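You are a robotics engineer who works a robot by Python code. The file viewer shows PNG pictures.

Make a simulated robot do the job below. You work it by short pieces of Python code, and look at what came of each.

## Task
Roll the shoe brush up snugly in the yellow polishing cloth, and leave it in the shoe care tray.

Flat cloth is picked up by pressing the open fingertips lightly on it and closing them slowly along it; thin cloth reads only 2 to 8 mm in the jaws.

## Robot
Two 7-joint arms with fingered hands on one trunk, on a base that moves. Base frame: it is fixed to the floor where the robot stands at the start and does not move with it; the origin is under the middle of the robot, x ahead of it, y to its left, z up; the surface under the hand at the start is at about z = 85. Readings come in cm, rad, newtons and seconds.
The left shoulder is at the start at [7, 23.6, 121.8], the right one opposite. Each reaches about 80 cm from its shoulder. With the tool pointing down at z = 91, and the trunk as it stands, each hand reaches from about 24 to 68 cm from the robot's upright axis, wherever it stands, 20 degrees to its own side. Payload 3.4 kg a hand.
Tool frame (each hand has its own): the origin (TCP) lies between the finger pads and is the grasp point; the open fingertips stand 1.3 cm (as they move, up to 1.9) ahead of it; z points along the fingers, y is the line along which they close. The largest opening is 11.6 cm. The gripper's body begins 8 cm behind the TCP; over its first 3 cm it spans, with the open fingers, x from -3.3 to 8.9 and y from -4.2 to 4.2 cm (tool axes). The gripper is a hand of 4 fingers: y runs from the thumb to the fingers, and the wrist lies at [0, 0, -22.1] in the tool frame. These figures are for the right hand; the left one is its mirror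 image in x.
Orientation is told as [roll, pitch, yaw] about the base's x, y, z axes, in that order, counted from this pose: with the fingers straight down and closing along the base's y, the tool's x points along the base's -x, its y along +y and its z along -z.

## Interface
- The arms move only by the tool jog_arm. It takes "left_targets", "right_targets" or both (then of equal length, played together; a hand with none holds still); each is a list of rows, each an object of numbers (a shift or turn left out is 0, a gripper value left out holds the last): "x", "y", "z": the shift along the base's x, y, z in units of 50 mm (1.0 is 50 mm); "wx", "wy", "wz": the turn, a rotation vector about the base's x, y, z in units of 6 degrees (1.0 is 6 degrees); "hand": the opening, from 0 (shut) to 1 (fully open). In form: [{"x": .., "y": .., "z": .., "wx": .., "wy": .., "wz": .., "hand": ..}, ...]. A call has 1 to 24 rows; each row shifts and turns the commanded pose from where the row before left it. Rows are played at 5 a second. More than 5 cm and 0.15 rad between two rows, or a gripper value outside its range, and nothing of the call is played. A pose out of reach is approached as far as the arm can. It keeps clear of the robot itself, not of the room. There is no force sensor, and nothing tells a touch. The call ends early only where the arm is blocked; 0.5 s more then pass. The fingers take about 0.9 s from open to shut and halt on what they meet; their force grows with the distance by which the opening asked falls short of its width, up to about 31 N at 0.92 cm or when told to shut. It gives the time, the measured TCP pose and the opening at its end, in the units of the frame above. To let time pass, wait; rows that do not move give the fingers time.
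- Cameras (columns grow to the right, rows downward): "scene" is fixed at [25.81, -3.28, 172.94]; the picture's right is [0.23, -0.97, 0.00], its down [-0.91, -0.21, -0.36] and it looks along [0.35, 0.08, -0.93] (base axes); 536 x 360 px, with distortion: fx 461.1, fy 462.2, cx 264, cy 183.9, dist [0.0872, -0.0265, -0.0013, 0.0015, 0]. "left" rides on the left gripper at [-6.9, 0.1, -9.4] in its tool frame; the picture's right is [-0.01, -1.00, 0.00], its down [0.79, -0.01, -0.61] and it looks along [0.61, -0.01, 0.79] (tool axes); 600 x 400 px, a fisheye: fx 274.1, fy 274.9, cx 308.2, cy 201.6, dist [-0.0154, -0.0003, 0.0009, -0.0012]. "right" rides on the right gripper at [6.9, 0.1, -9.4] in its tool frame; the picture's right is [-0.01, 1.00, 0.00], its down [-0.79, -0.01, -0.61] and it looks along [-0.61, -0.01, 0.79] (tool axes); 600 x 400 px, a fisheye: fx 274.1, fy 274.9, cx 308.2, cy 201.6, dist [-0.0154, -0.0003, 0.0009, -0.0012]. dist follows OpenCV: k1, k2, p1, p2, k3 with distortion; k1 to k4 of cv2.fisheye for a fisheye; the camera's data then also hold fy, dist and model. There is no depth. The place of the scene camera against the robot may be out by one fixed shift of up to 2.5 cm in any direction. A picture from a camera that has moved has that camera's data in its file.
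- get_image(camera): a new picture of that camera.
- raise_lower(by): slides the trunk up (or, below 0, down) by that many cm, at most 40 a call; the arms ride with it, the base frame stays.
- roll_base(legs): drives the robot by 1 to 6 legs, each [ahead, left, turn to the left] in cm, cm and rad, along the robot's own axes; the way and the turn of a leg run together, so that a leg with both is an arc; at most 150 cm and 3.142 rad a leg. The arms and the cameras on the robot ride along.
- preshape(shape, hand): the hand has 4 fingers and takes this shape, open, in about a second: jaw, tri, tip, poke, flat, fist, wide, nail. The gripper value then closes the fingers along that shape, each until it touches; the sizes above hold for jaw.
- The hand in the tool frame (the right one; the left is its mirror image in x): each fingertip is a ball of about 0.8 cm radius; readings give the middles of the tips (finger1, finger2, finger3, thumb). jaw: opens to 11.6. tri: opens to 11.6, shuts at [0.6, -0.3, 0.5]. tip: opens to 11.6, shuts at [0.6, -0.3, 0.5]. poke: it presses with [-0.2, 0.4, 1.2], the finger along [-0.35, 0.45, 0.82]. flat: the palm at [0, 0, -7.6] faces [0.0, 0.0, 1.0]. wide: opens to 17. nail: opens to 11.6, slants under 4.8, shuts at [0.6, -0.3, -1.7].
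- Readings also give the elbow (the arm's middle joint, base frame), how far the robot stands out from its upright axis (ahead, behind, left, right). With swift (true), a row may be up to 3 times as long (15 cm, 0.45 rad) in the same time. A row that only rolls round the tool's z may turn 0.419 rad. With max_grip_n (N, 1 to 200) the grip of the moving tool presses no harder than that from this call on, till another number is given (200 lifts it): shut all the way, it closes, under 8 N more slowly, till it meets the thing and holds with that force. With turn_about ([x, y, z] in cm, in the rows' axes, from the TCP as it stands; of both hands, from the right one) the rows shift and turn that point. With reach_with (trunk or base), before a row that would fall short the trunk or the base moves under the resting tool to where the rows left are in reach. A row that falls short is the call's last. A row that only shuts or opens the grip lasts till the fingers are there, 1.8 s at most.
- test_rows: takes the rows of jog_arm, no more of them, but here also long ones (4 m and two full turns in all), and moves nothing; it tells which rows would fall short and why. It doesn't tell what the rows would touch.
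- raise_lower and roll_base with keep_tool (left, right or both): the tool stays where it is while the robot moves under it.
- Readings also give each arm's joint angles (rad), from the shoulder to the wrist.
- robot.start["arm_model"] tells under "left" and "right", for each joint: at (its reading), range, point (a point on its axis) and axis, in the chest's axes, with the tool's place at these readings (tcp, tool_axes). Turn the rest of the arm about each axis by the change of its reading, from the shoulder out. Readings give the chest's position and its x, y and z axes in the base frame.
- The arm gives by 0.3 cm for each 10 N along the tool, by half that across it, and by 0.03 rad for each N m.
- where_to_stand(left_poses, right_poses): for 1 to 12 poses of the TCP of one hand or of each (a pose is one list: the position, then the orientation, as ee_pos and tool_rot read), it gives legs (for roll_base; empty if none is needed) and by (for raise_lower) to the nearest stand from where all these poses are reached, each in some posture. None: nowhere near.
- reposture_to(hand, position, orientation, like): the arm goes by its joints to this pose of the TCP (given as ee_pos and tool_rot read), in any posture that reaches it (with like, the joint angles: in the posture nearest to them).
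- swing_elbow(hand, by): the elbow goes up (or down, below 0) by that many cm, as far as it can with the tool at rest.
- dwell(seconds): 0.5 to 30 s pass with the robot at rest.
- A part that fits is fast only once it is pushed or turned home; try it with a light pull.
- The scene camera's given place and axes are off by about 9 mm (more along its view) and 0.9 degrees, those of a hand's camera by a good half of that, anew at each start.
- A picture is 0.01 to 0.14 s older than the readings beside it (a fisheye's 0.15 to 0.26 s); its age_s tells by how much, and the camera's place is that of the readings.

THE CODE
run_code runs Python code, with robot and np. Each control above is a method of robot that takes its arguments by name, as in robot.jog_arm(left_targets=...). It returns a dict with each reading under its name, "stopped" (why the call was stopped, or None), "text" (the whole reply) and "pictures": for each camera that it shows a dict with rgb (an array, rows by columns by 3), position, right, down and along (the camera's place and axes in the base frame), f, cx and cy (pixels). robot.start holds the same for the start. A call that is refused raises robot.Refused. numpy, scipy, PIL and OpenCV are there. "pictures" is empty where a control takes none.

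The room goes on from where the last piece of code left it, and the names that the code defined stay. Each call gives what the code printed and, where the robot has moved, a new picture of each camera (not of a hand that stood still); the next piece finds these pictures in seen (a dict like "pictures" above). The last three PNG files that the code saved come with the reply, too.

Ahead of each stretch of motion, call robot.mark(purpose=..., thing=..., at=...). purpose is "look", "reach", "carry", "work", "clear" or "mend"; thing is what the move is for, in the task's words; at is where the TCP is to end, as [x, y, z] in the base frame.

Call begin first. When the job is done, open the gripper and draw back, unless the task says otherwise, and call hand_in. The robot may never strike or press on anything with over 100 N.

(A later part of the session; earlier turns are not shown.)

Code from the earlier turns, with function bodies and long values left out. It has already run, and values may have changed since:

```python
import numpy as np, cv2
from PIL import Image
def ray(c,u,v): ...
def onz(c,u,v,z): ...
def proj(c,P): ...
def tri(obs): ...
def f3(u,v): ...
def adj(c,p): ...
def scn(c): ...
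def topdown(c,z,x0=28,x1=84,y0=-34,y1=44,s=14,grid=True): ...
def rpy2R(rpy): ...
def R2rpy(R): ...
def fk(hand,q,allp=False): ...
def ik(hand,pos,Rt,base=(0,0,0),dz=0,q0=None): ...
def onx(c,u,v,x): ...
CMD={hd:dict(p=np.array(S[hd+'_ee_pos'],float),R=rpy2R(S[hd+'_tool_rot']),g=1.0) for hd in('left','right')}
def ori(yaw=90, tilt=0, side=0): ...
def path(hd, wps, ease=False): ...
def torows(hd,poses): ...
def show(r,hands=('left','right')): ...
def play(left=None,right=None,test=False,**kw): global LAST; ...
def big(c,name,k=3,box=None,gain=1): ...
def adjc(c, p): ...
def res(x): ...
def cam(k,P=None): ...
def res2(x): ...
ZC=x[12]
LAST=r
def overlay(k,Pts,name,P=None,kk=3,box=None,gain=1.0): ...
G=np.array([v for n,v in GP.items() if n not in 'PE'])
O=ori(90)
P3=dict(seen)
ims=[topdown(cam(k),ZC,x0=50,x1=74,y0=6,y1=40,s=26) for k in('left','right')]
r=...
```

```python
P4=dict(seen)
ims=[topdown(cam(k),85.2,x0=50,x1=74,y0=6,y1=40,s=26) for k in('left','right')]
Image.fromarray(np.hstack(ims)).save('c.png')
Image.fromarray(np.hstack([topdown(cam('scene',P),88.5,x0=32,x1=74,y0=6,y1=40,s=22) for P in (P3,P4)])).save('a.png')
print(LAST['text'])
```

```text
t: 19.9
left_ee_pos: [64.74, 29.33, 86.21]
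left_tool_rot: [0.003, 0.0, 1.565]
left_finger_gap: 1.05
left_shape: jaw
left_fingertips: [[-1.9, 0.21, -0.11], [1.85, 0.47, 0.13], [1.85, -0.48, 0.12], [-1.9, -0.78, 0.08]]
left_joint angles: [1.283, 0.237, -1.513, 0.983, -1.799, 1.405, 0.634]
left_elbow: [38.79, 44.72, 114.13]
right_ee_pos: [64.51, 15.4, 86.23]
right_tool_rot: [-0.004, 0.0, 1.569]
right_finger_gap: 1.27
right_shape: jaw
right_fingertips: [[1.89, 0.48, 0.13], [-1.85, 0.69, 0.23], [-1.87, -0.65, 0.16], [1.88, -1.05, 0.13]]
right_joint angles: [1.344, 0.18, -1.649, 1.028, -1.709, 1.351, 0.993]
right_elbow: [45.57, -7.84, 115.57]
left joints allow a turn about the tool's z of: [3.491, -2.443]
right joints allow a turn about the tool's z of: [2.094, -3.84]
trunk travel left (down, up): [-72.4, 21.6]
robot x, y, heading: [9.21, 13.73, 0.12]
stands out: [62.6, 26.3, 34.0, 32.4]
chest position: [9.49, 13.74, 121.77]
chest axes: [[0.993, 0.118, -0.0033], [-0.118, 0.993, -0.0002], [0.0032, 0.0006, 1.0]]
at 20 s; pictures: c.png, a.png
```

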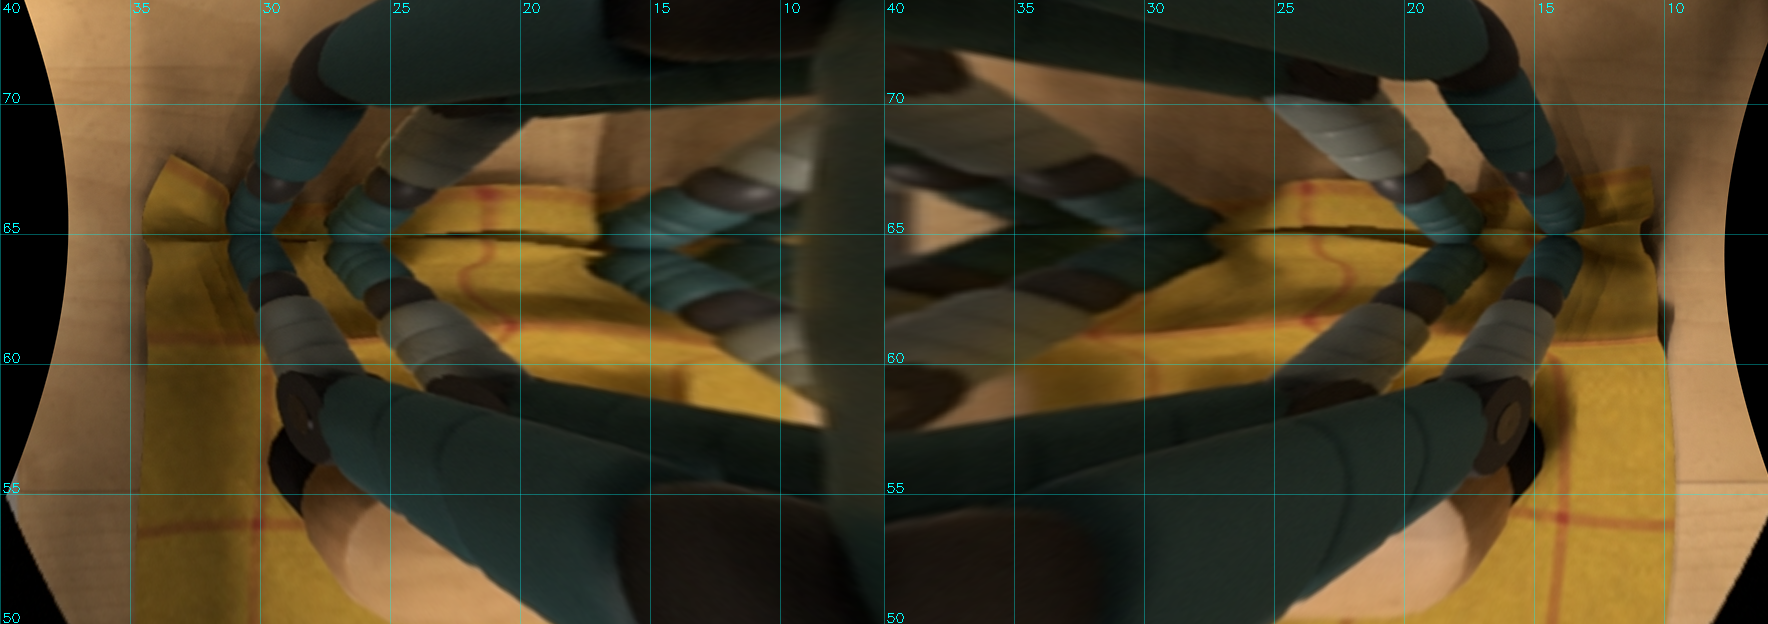

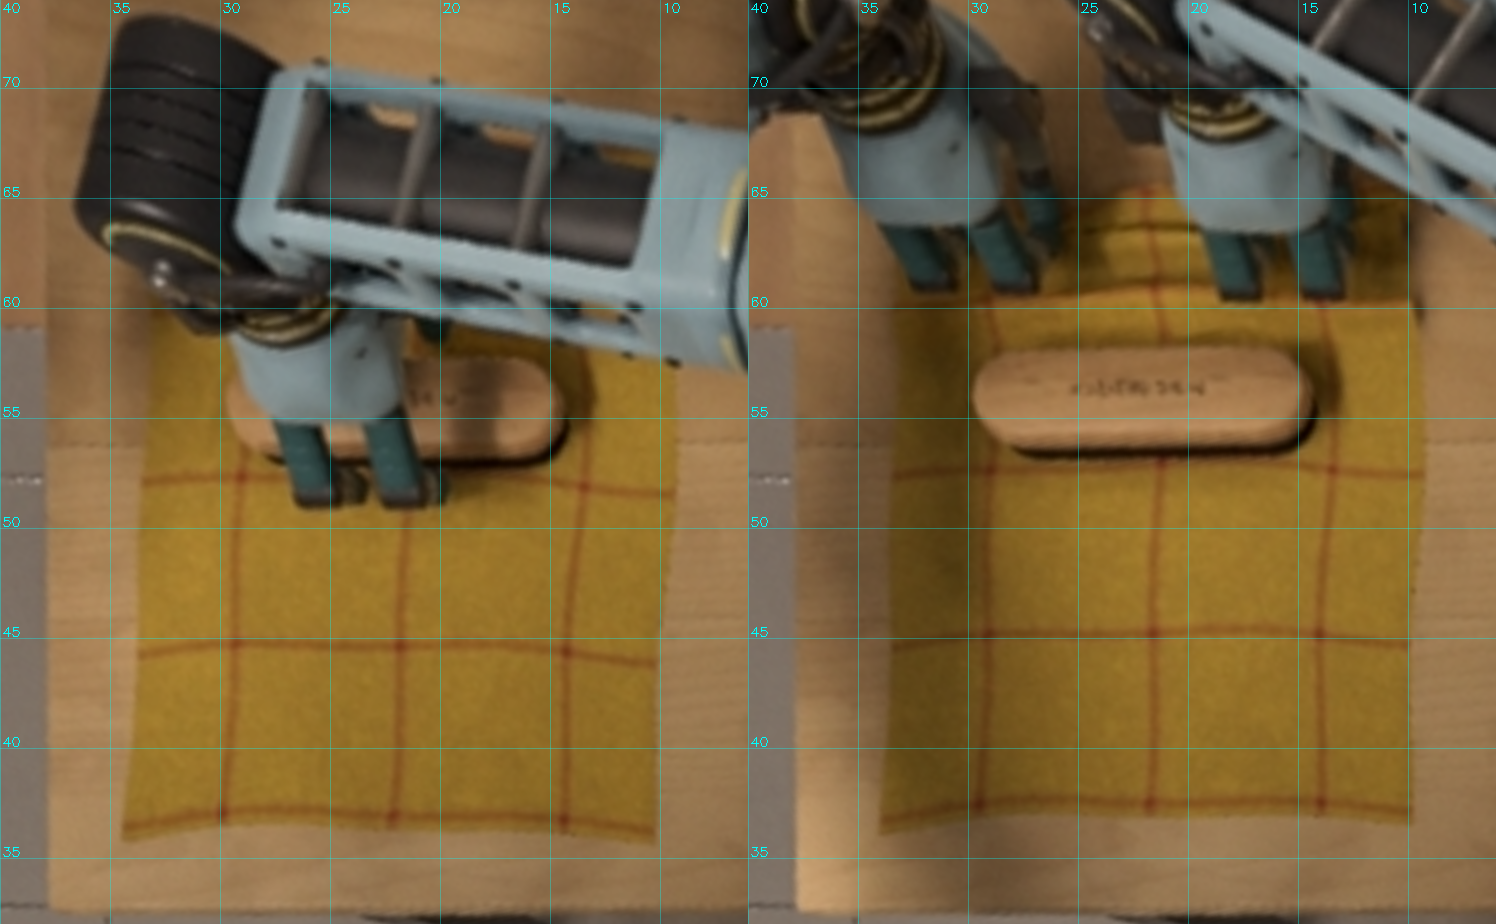

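```python
def both(wps,yl=29.4,yr=15.6,dxl=0.0):
    pl=path('left',[(t,None if p is None else [p[0]+dxl,yl,p[1]],R,g) for t,p,R,g in wps])
    pr=path('right',[(t,None if p is None else [p[0],yr,p[1]],R,g) for t,p,R,g in wps])
    return pl,pr
def views(g=(1.2,1.5)):
    a=robot.get_image(camera='right')['pictures']['right'];b=robot.get_image(camera='left')['pictures']['left']
    big(a,'a.png',3.5,(90,0,550,380),g[0]);big(b,'b.png',3.5,(60,0,520,380),g[1]);return a,b
r=play(*both([(2,(64.2,87.8),O,None),(5,(62.2,90.6),O,None)]));show(r)
_=views()
```

```text
t 22.6 stopped None
left pos [62.28, 29.34, 90.54] err [ 0.08 -0.06 -0.06] rot [0.003, 0.0, 1.565] gap 0.02 
   tips [[-1.94, 0.48, 0.41], [1.9, 0.57, 0.5], [1.9, -0.54, 0.5], [-1.83, -0.52, 0.39]] q [1.335, 0.37, -1.492, 1.257, -1.778, 1.496, 0.761]
right pos [62.32, 15.63, 90.62] err [0.12 0.03 0.02] rot [-0.004, 0.0, 1.569] gap 1.26 
   tips [[1.89, 0.48, 0.13], [-1.85, 0.69, 0.23], [-1.87, -0.65, 0.16], [1.88, -1.05, 0.13]] q [1.415, 0.267, -1.623, 1.248, -1.689, 1.431, 1.114]
at 23 s; pictures: scene, right, left, a.png, b.png
```

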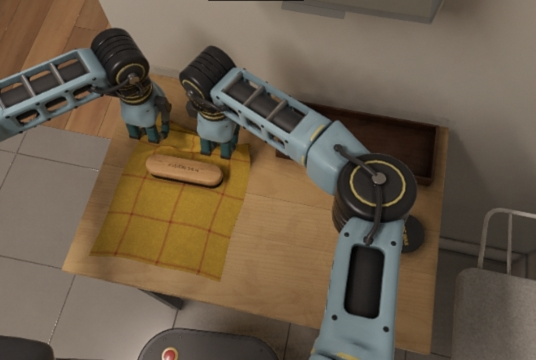

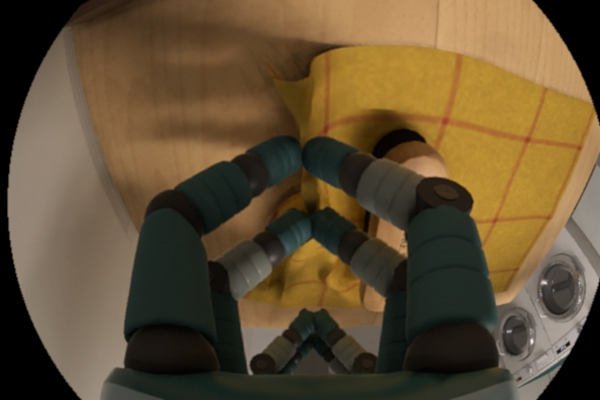

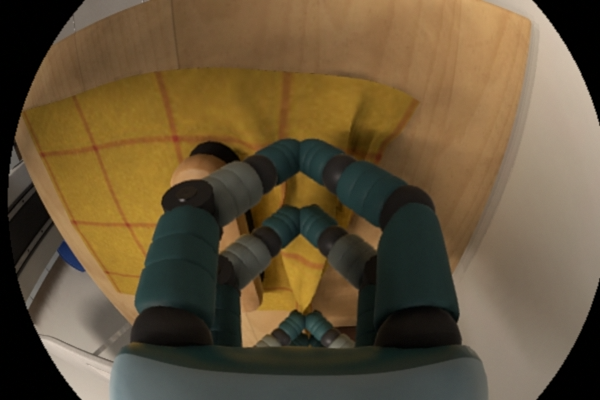

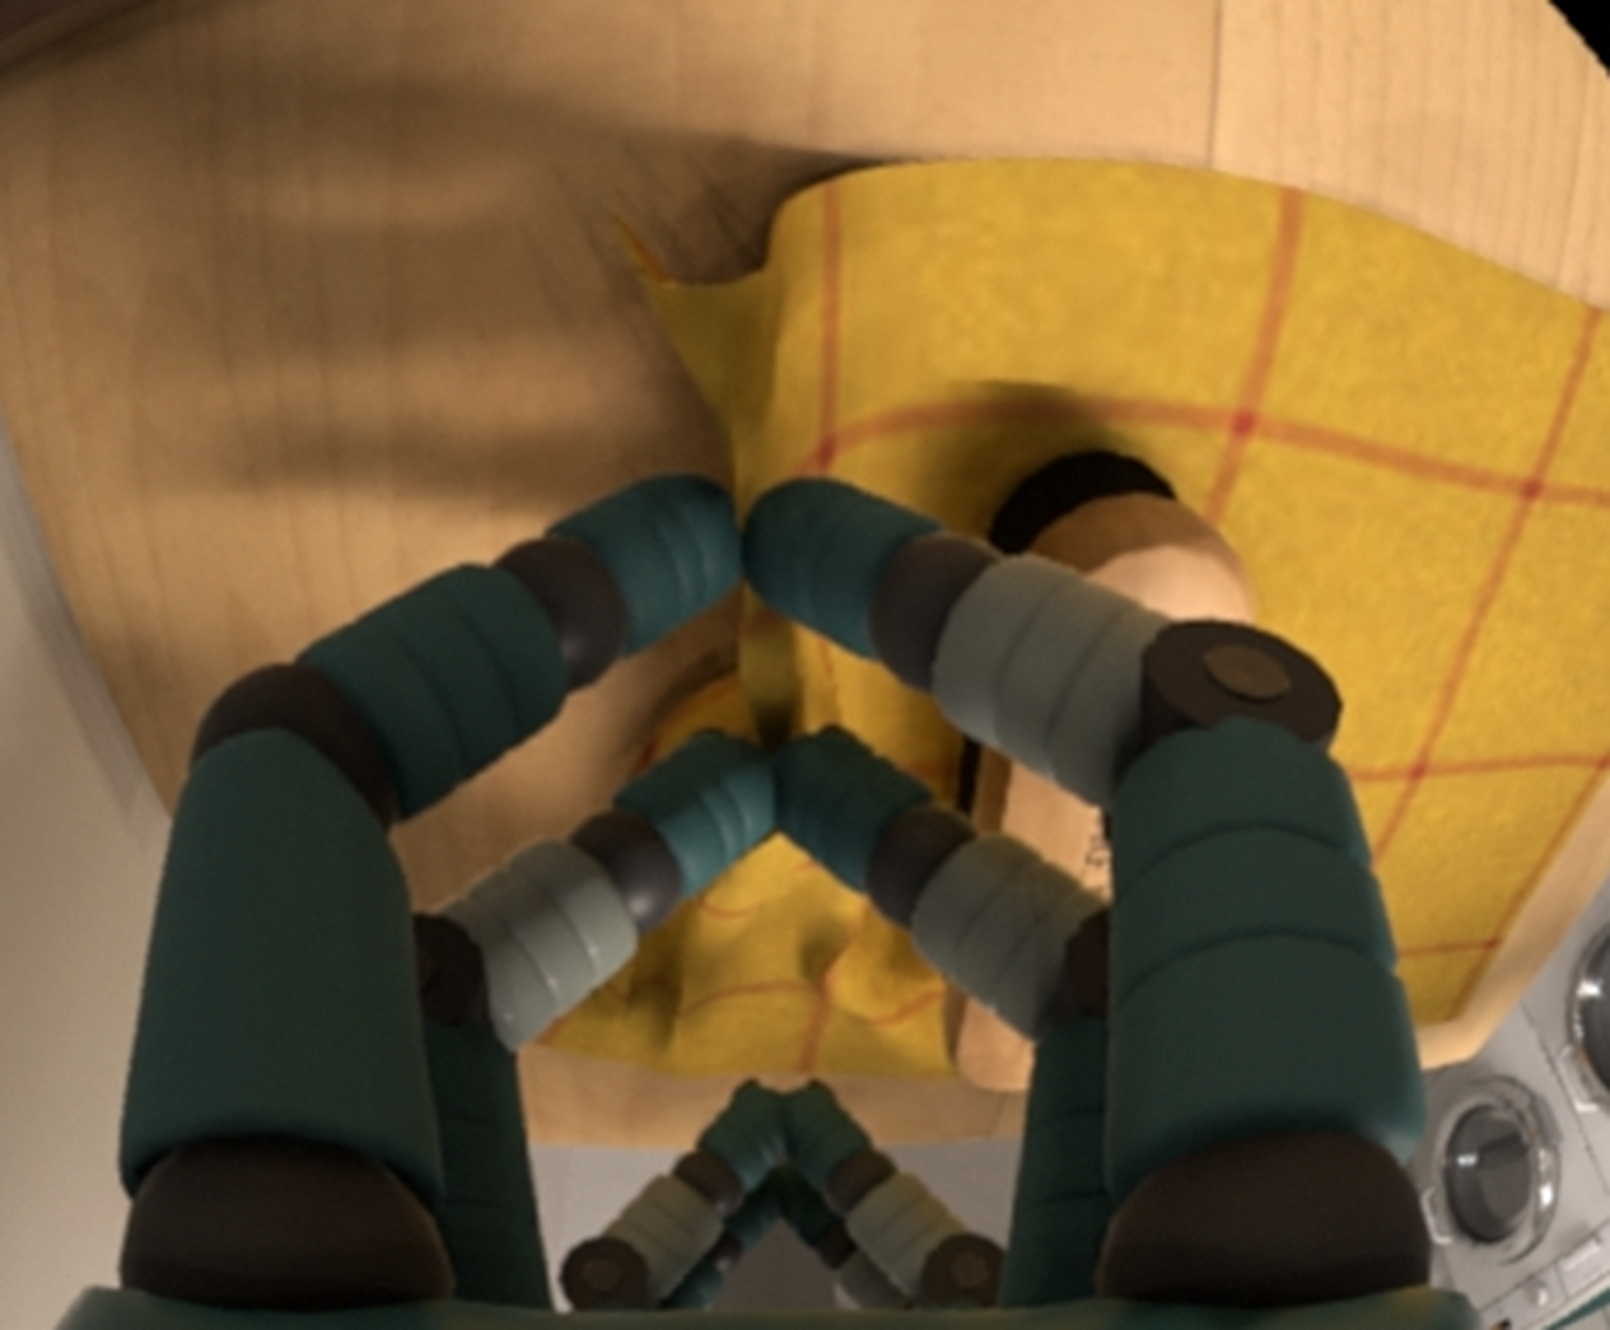

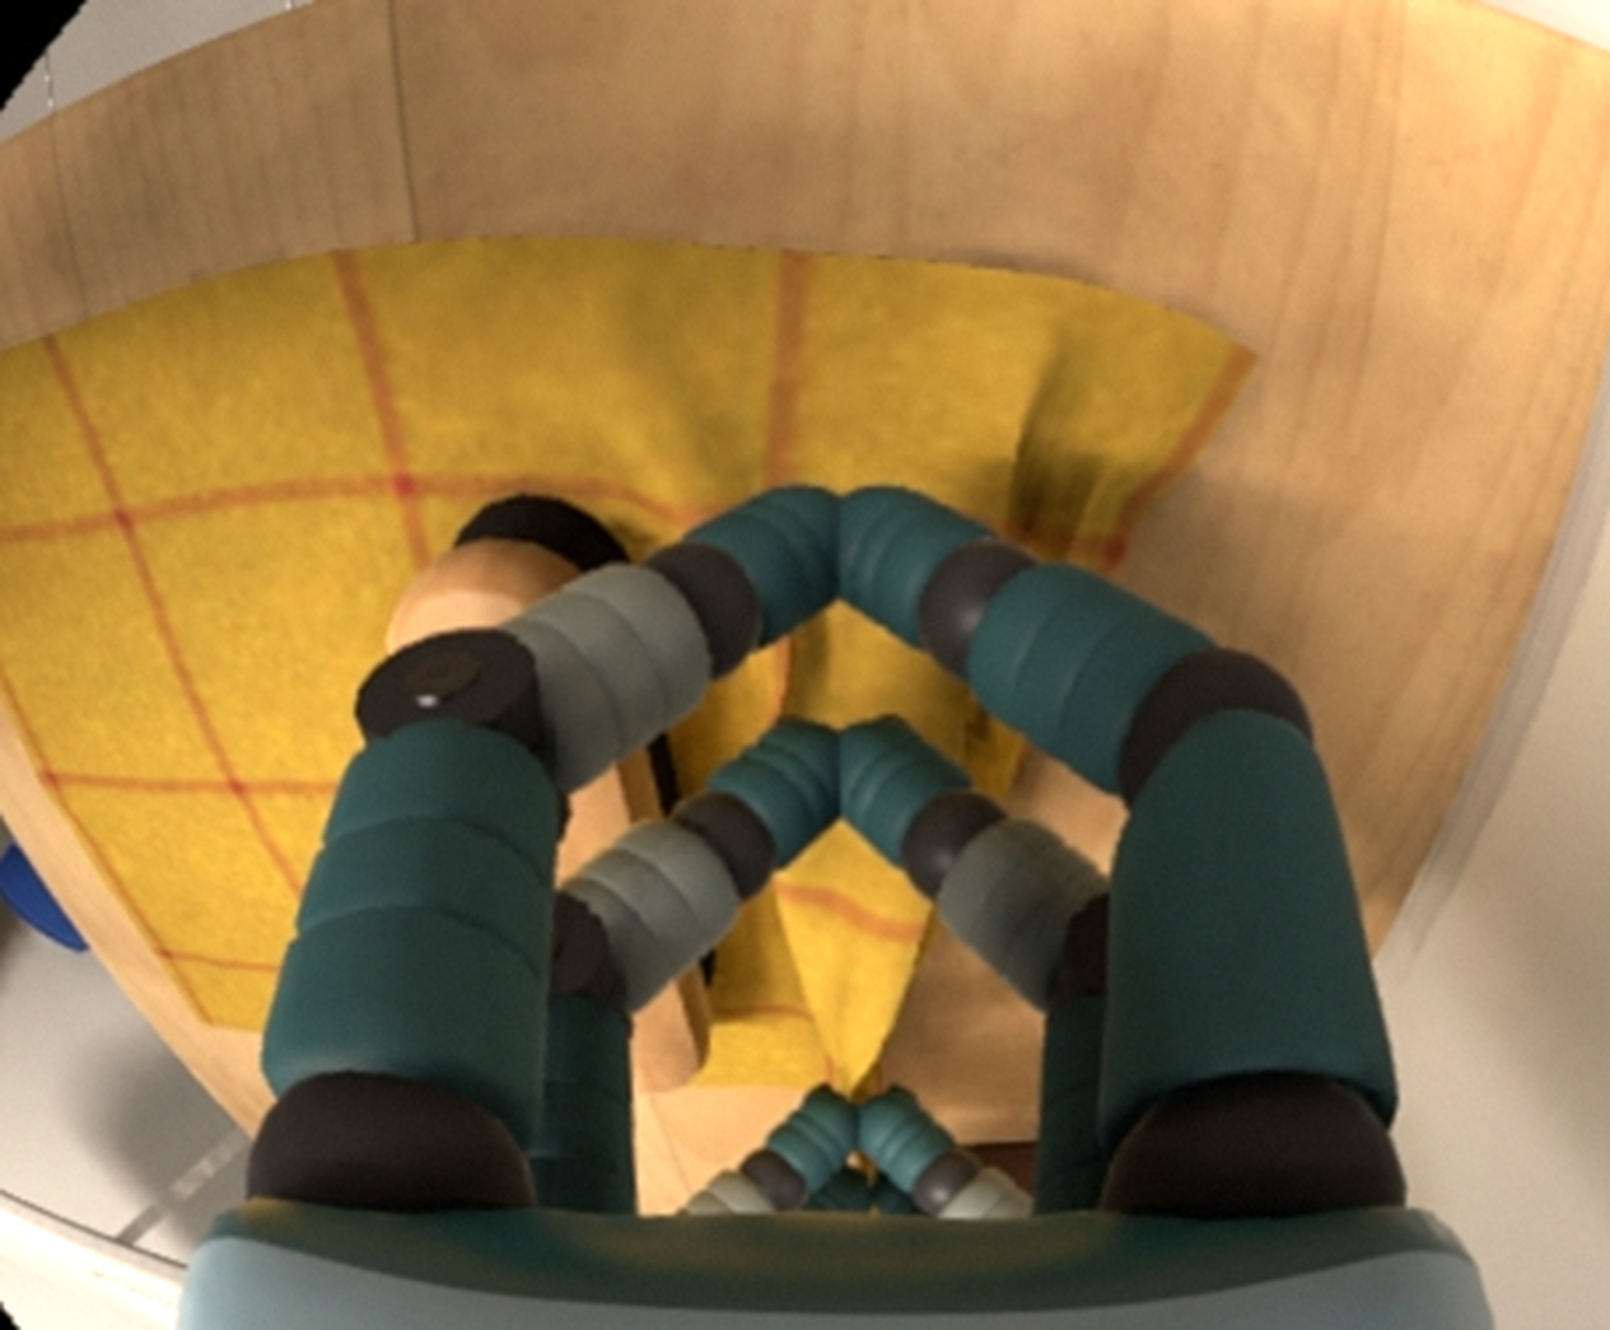

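```python
P5=dict(seen)
def td(k,z,P=None,gain=1.0,**kw):
    c=dict(cam(k,P));c['rgb']=np.clip(c['rgb']*gain,0,255).astype(np.uint8);return topdown(c,z,**kw)
ims=[td(k,85.2,gain=1.35,x0=50,x1=74,y0=14,y1=40,s=34) for k in('left','right')]
Image.fromarray(np.hstack(ims)).save('c.png')
Image.fromarray(td('scene',85.2,gain=1.3,x0=45,x1=74,y0=6,y1=40,s=30)).save('a.png')
```

```text
at 23 s; pictures: c.png, a.png
```

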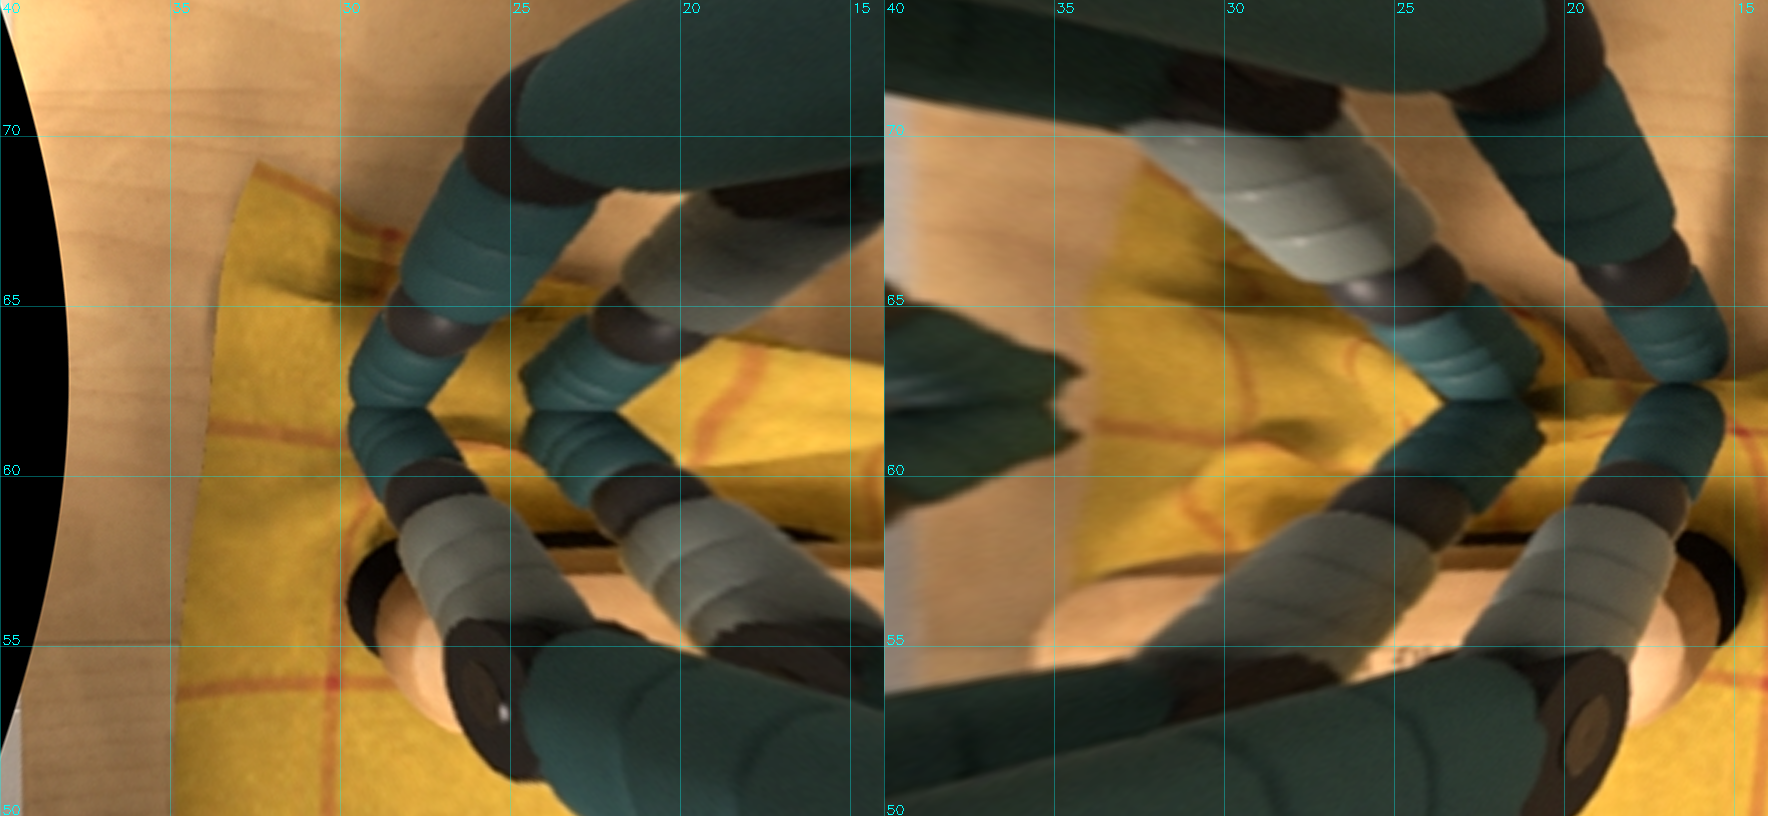

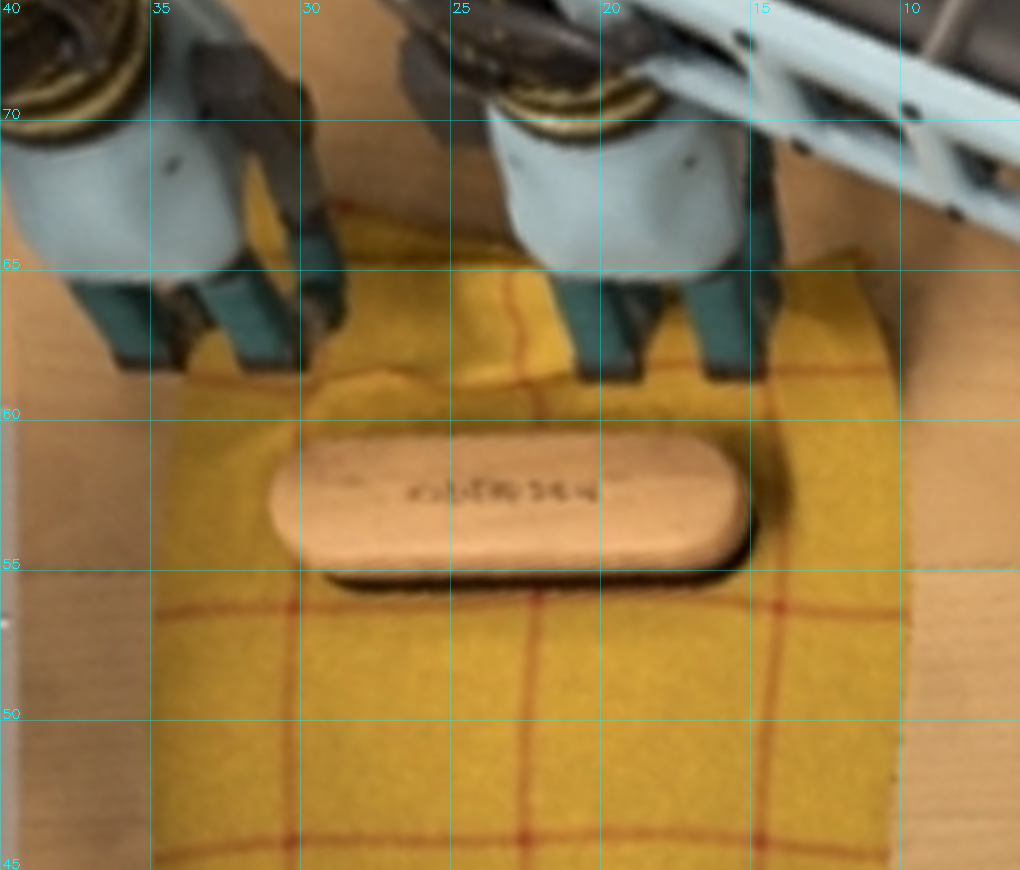

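```python
robot.mark(purpose='mend',thing='far edge of the yellow polishing cloth',at=[64.25,30.7,86.2])
O80=ori(80)
r=play(left=path('left',[(3,[64.3,30.7,89.3],O80,0.43),(6,[64.3,30.7,86.7],O80,None),(8,[64.3,30.7,86.2],O80,None)]));show(r,['left'])
_=views()
```

```text
t 24.8 stopped None
left pos [64.23, 30.79, 86.42] err [-0.07  0.09  0.22] rot [0.0, 0.001, 1.396] gap 4.94 
   tips [[-1.95, 3.25, 0.54], [2.0, 3.11, 0.5], [1.85, -3.26, 0.47], [-1.86, -3.36, 0.55]] q [1.285, 0.298, -1.52, 1.051, -1.792, 1.405, 0.468]
at 26 s; pictures: scene, left, a.png, b.png
```

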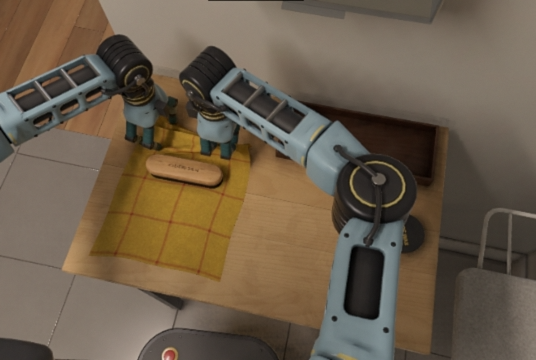

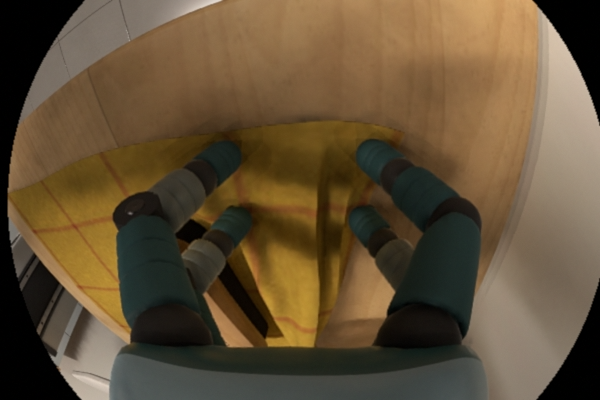

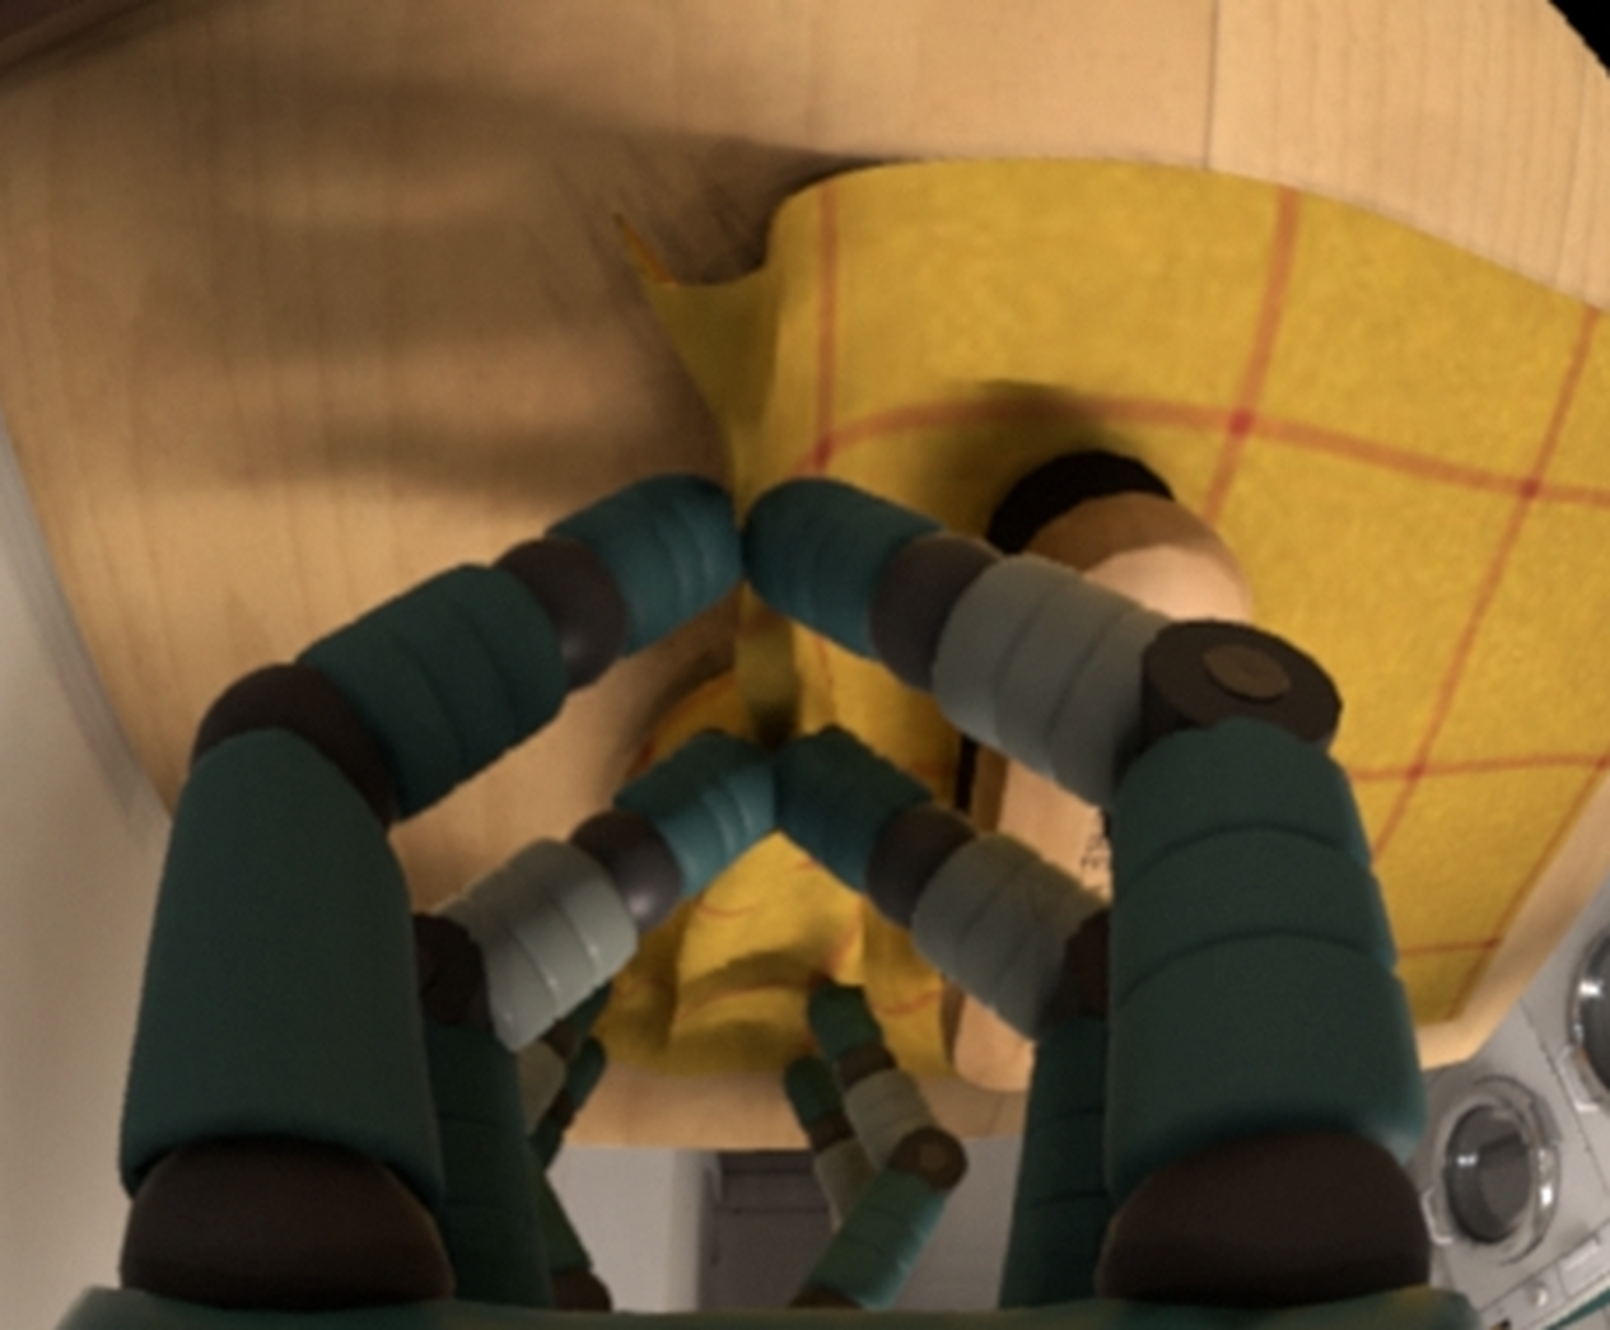

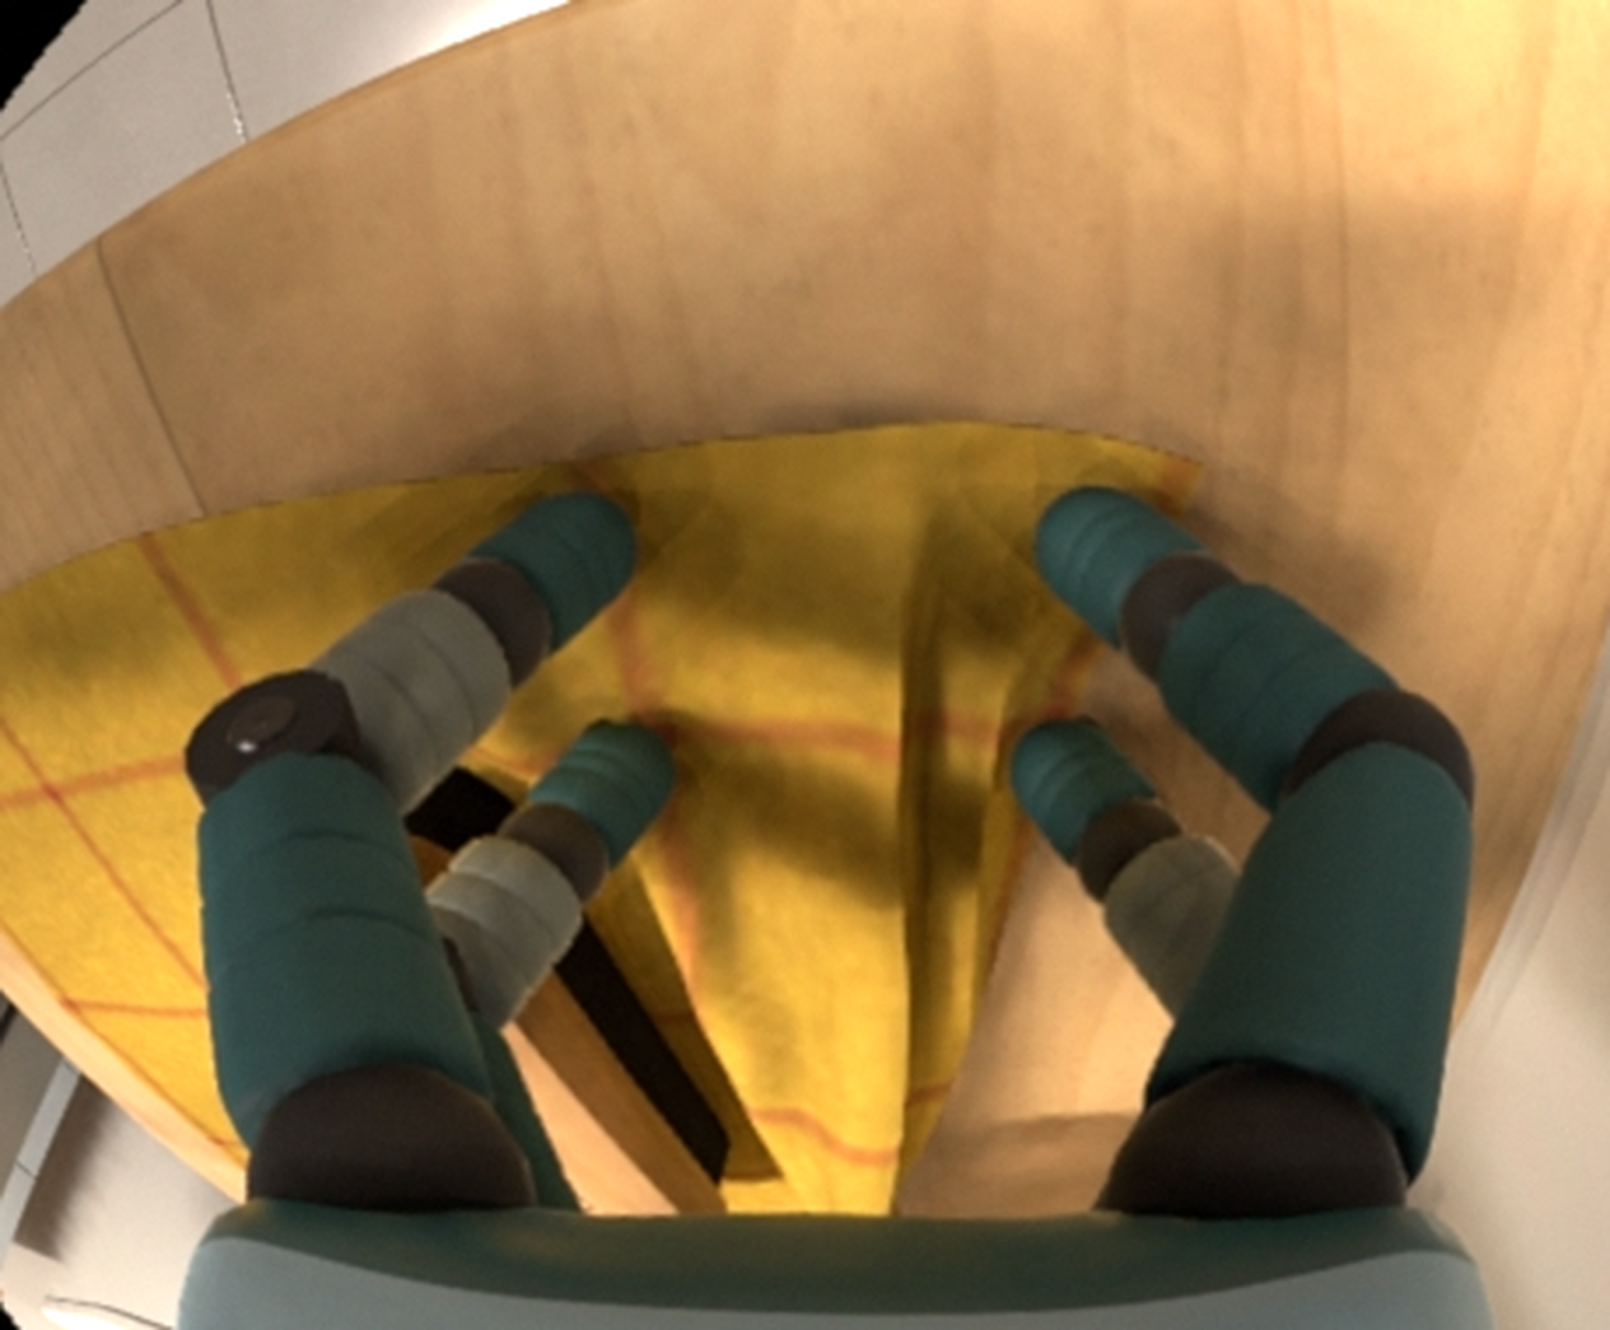

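```python
r=play(left=path('left',[(1,[64.15,30.72,86.2],None,None),(8,[63.1,30.9,86.2],None,0.16),(12,None,None,0.0),(14,None,None,None)]),max_grip_n=12);show(r,['left'])
_=views()
```

```text
t 33.1 stopped None
left pos [63.05, 30.9, 86.21] err [-0.05  0.    0.01] rot [-0.002, -0.001, 1.396] gap 1.04 
   tips [[-1.95, 0.63, 0.13], [1.92, 0.87, 0.32], [1.97, -0.82, 0.3], [-1.89, -0.83, 0.32]] q [1.278, 0.349, -1.527, 1.145, -1.803, 1.403, 0.513]
at 34 s; pictures: scene, left, a.png, b.png
```

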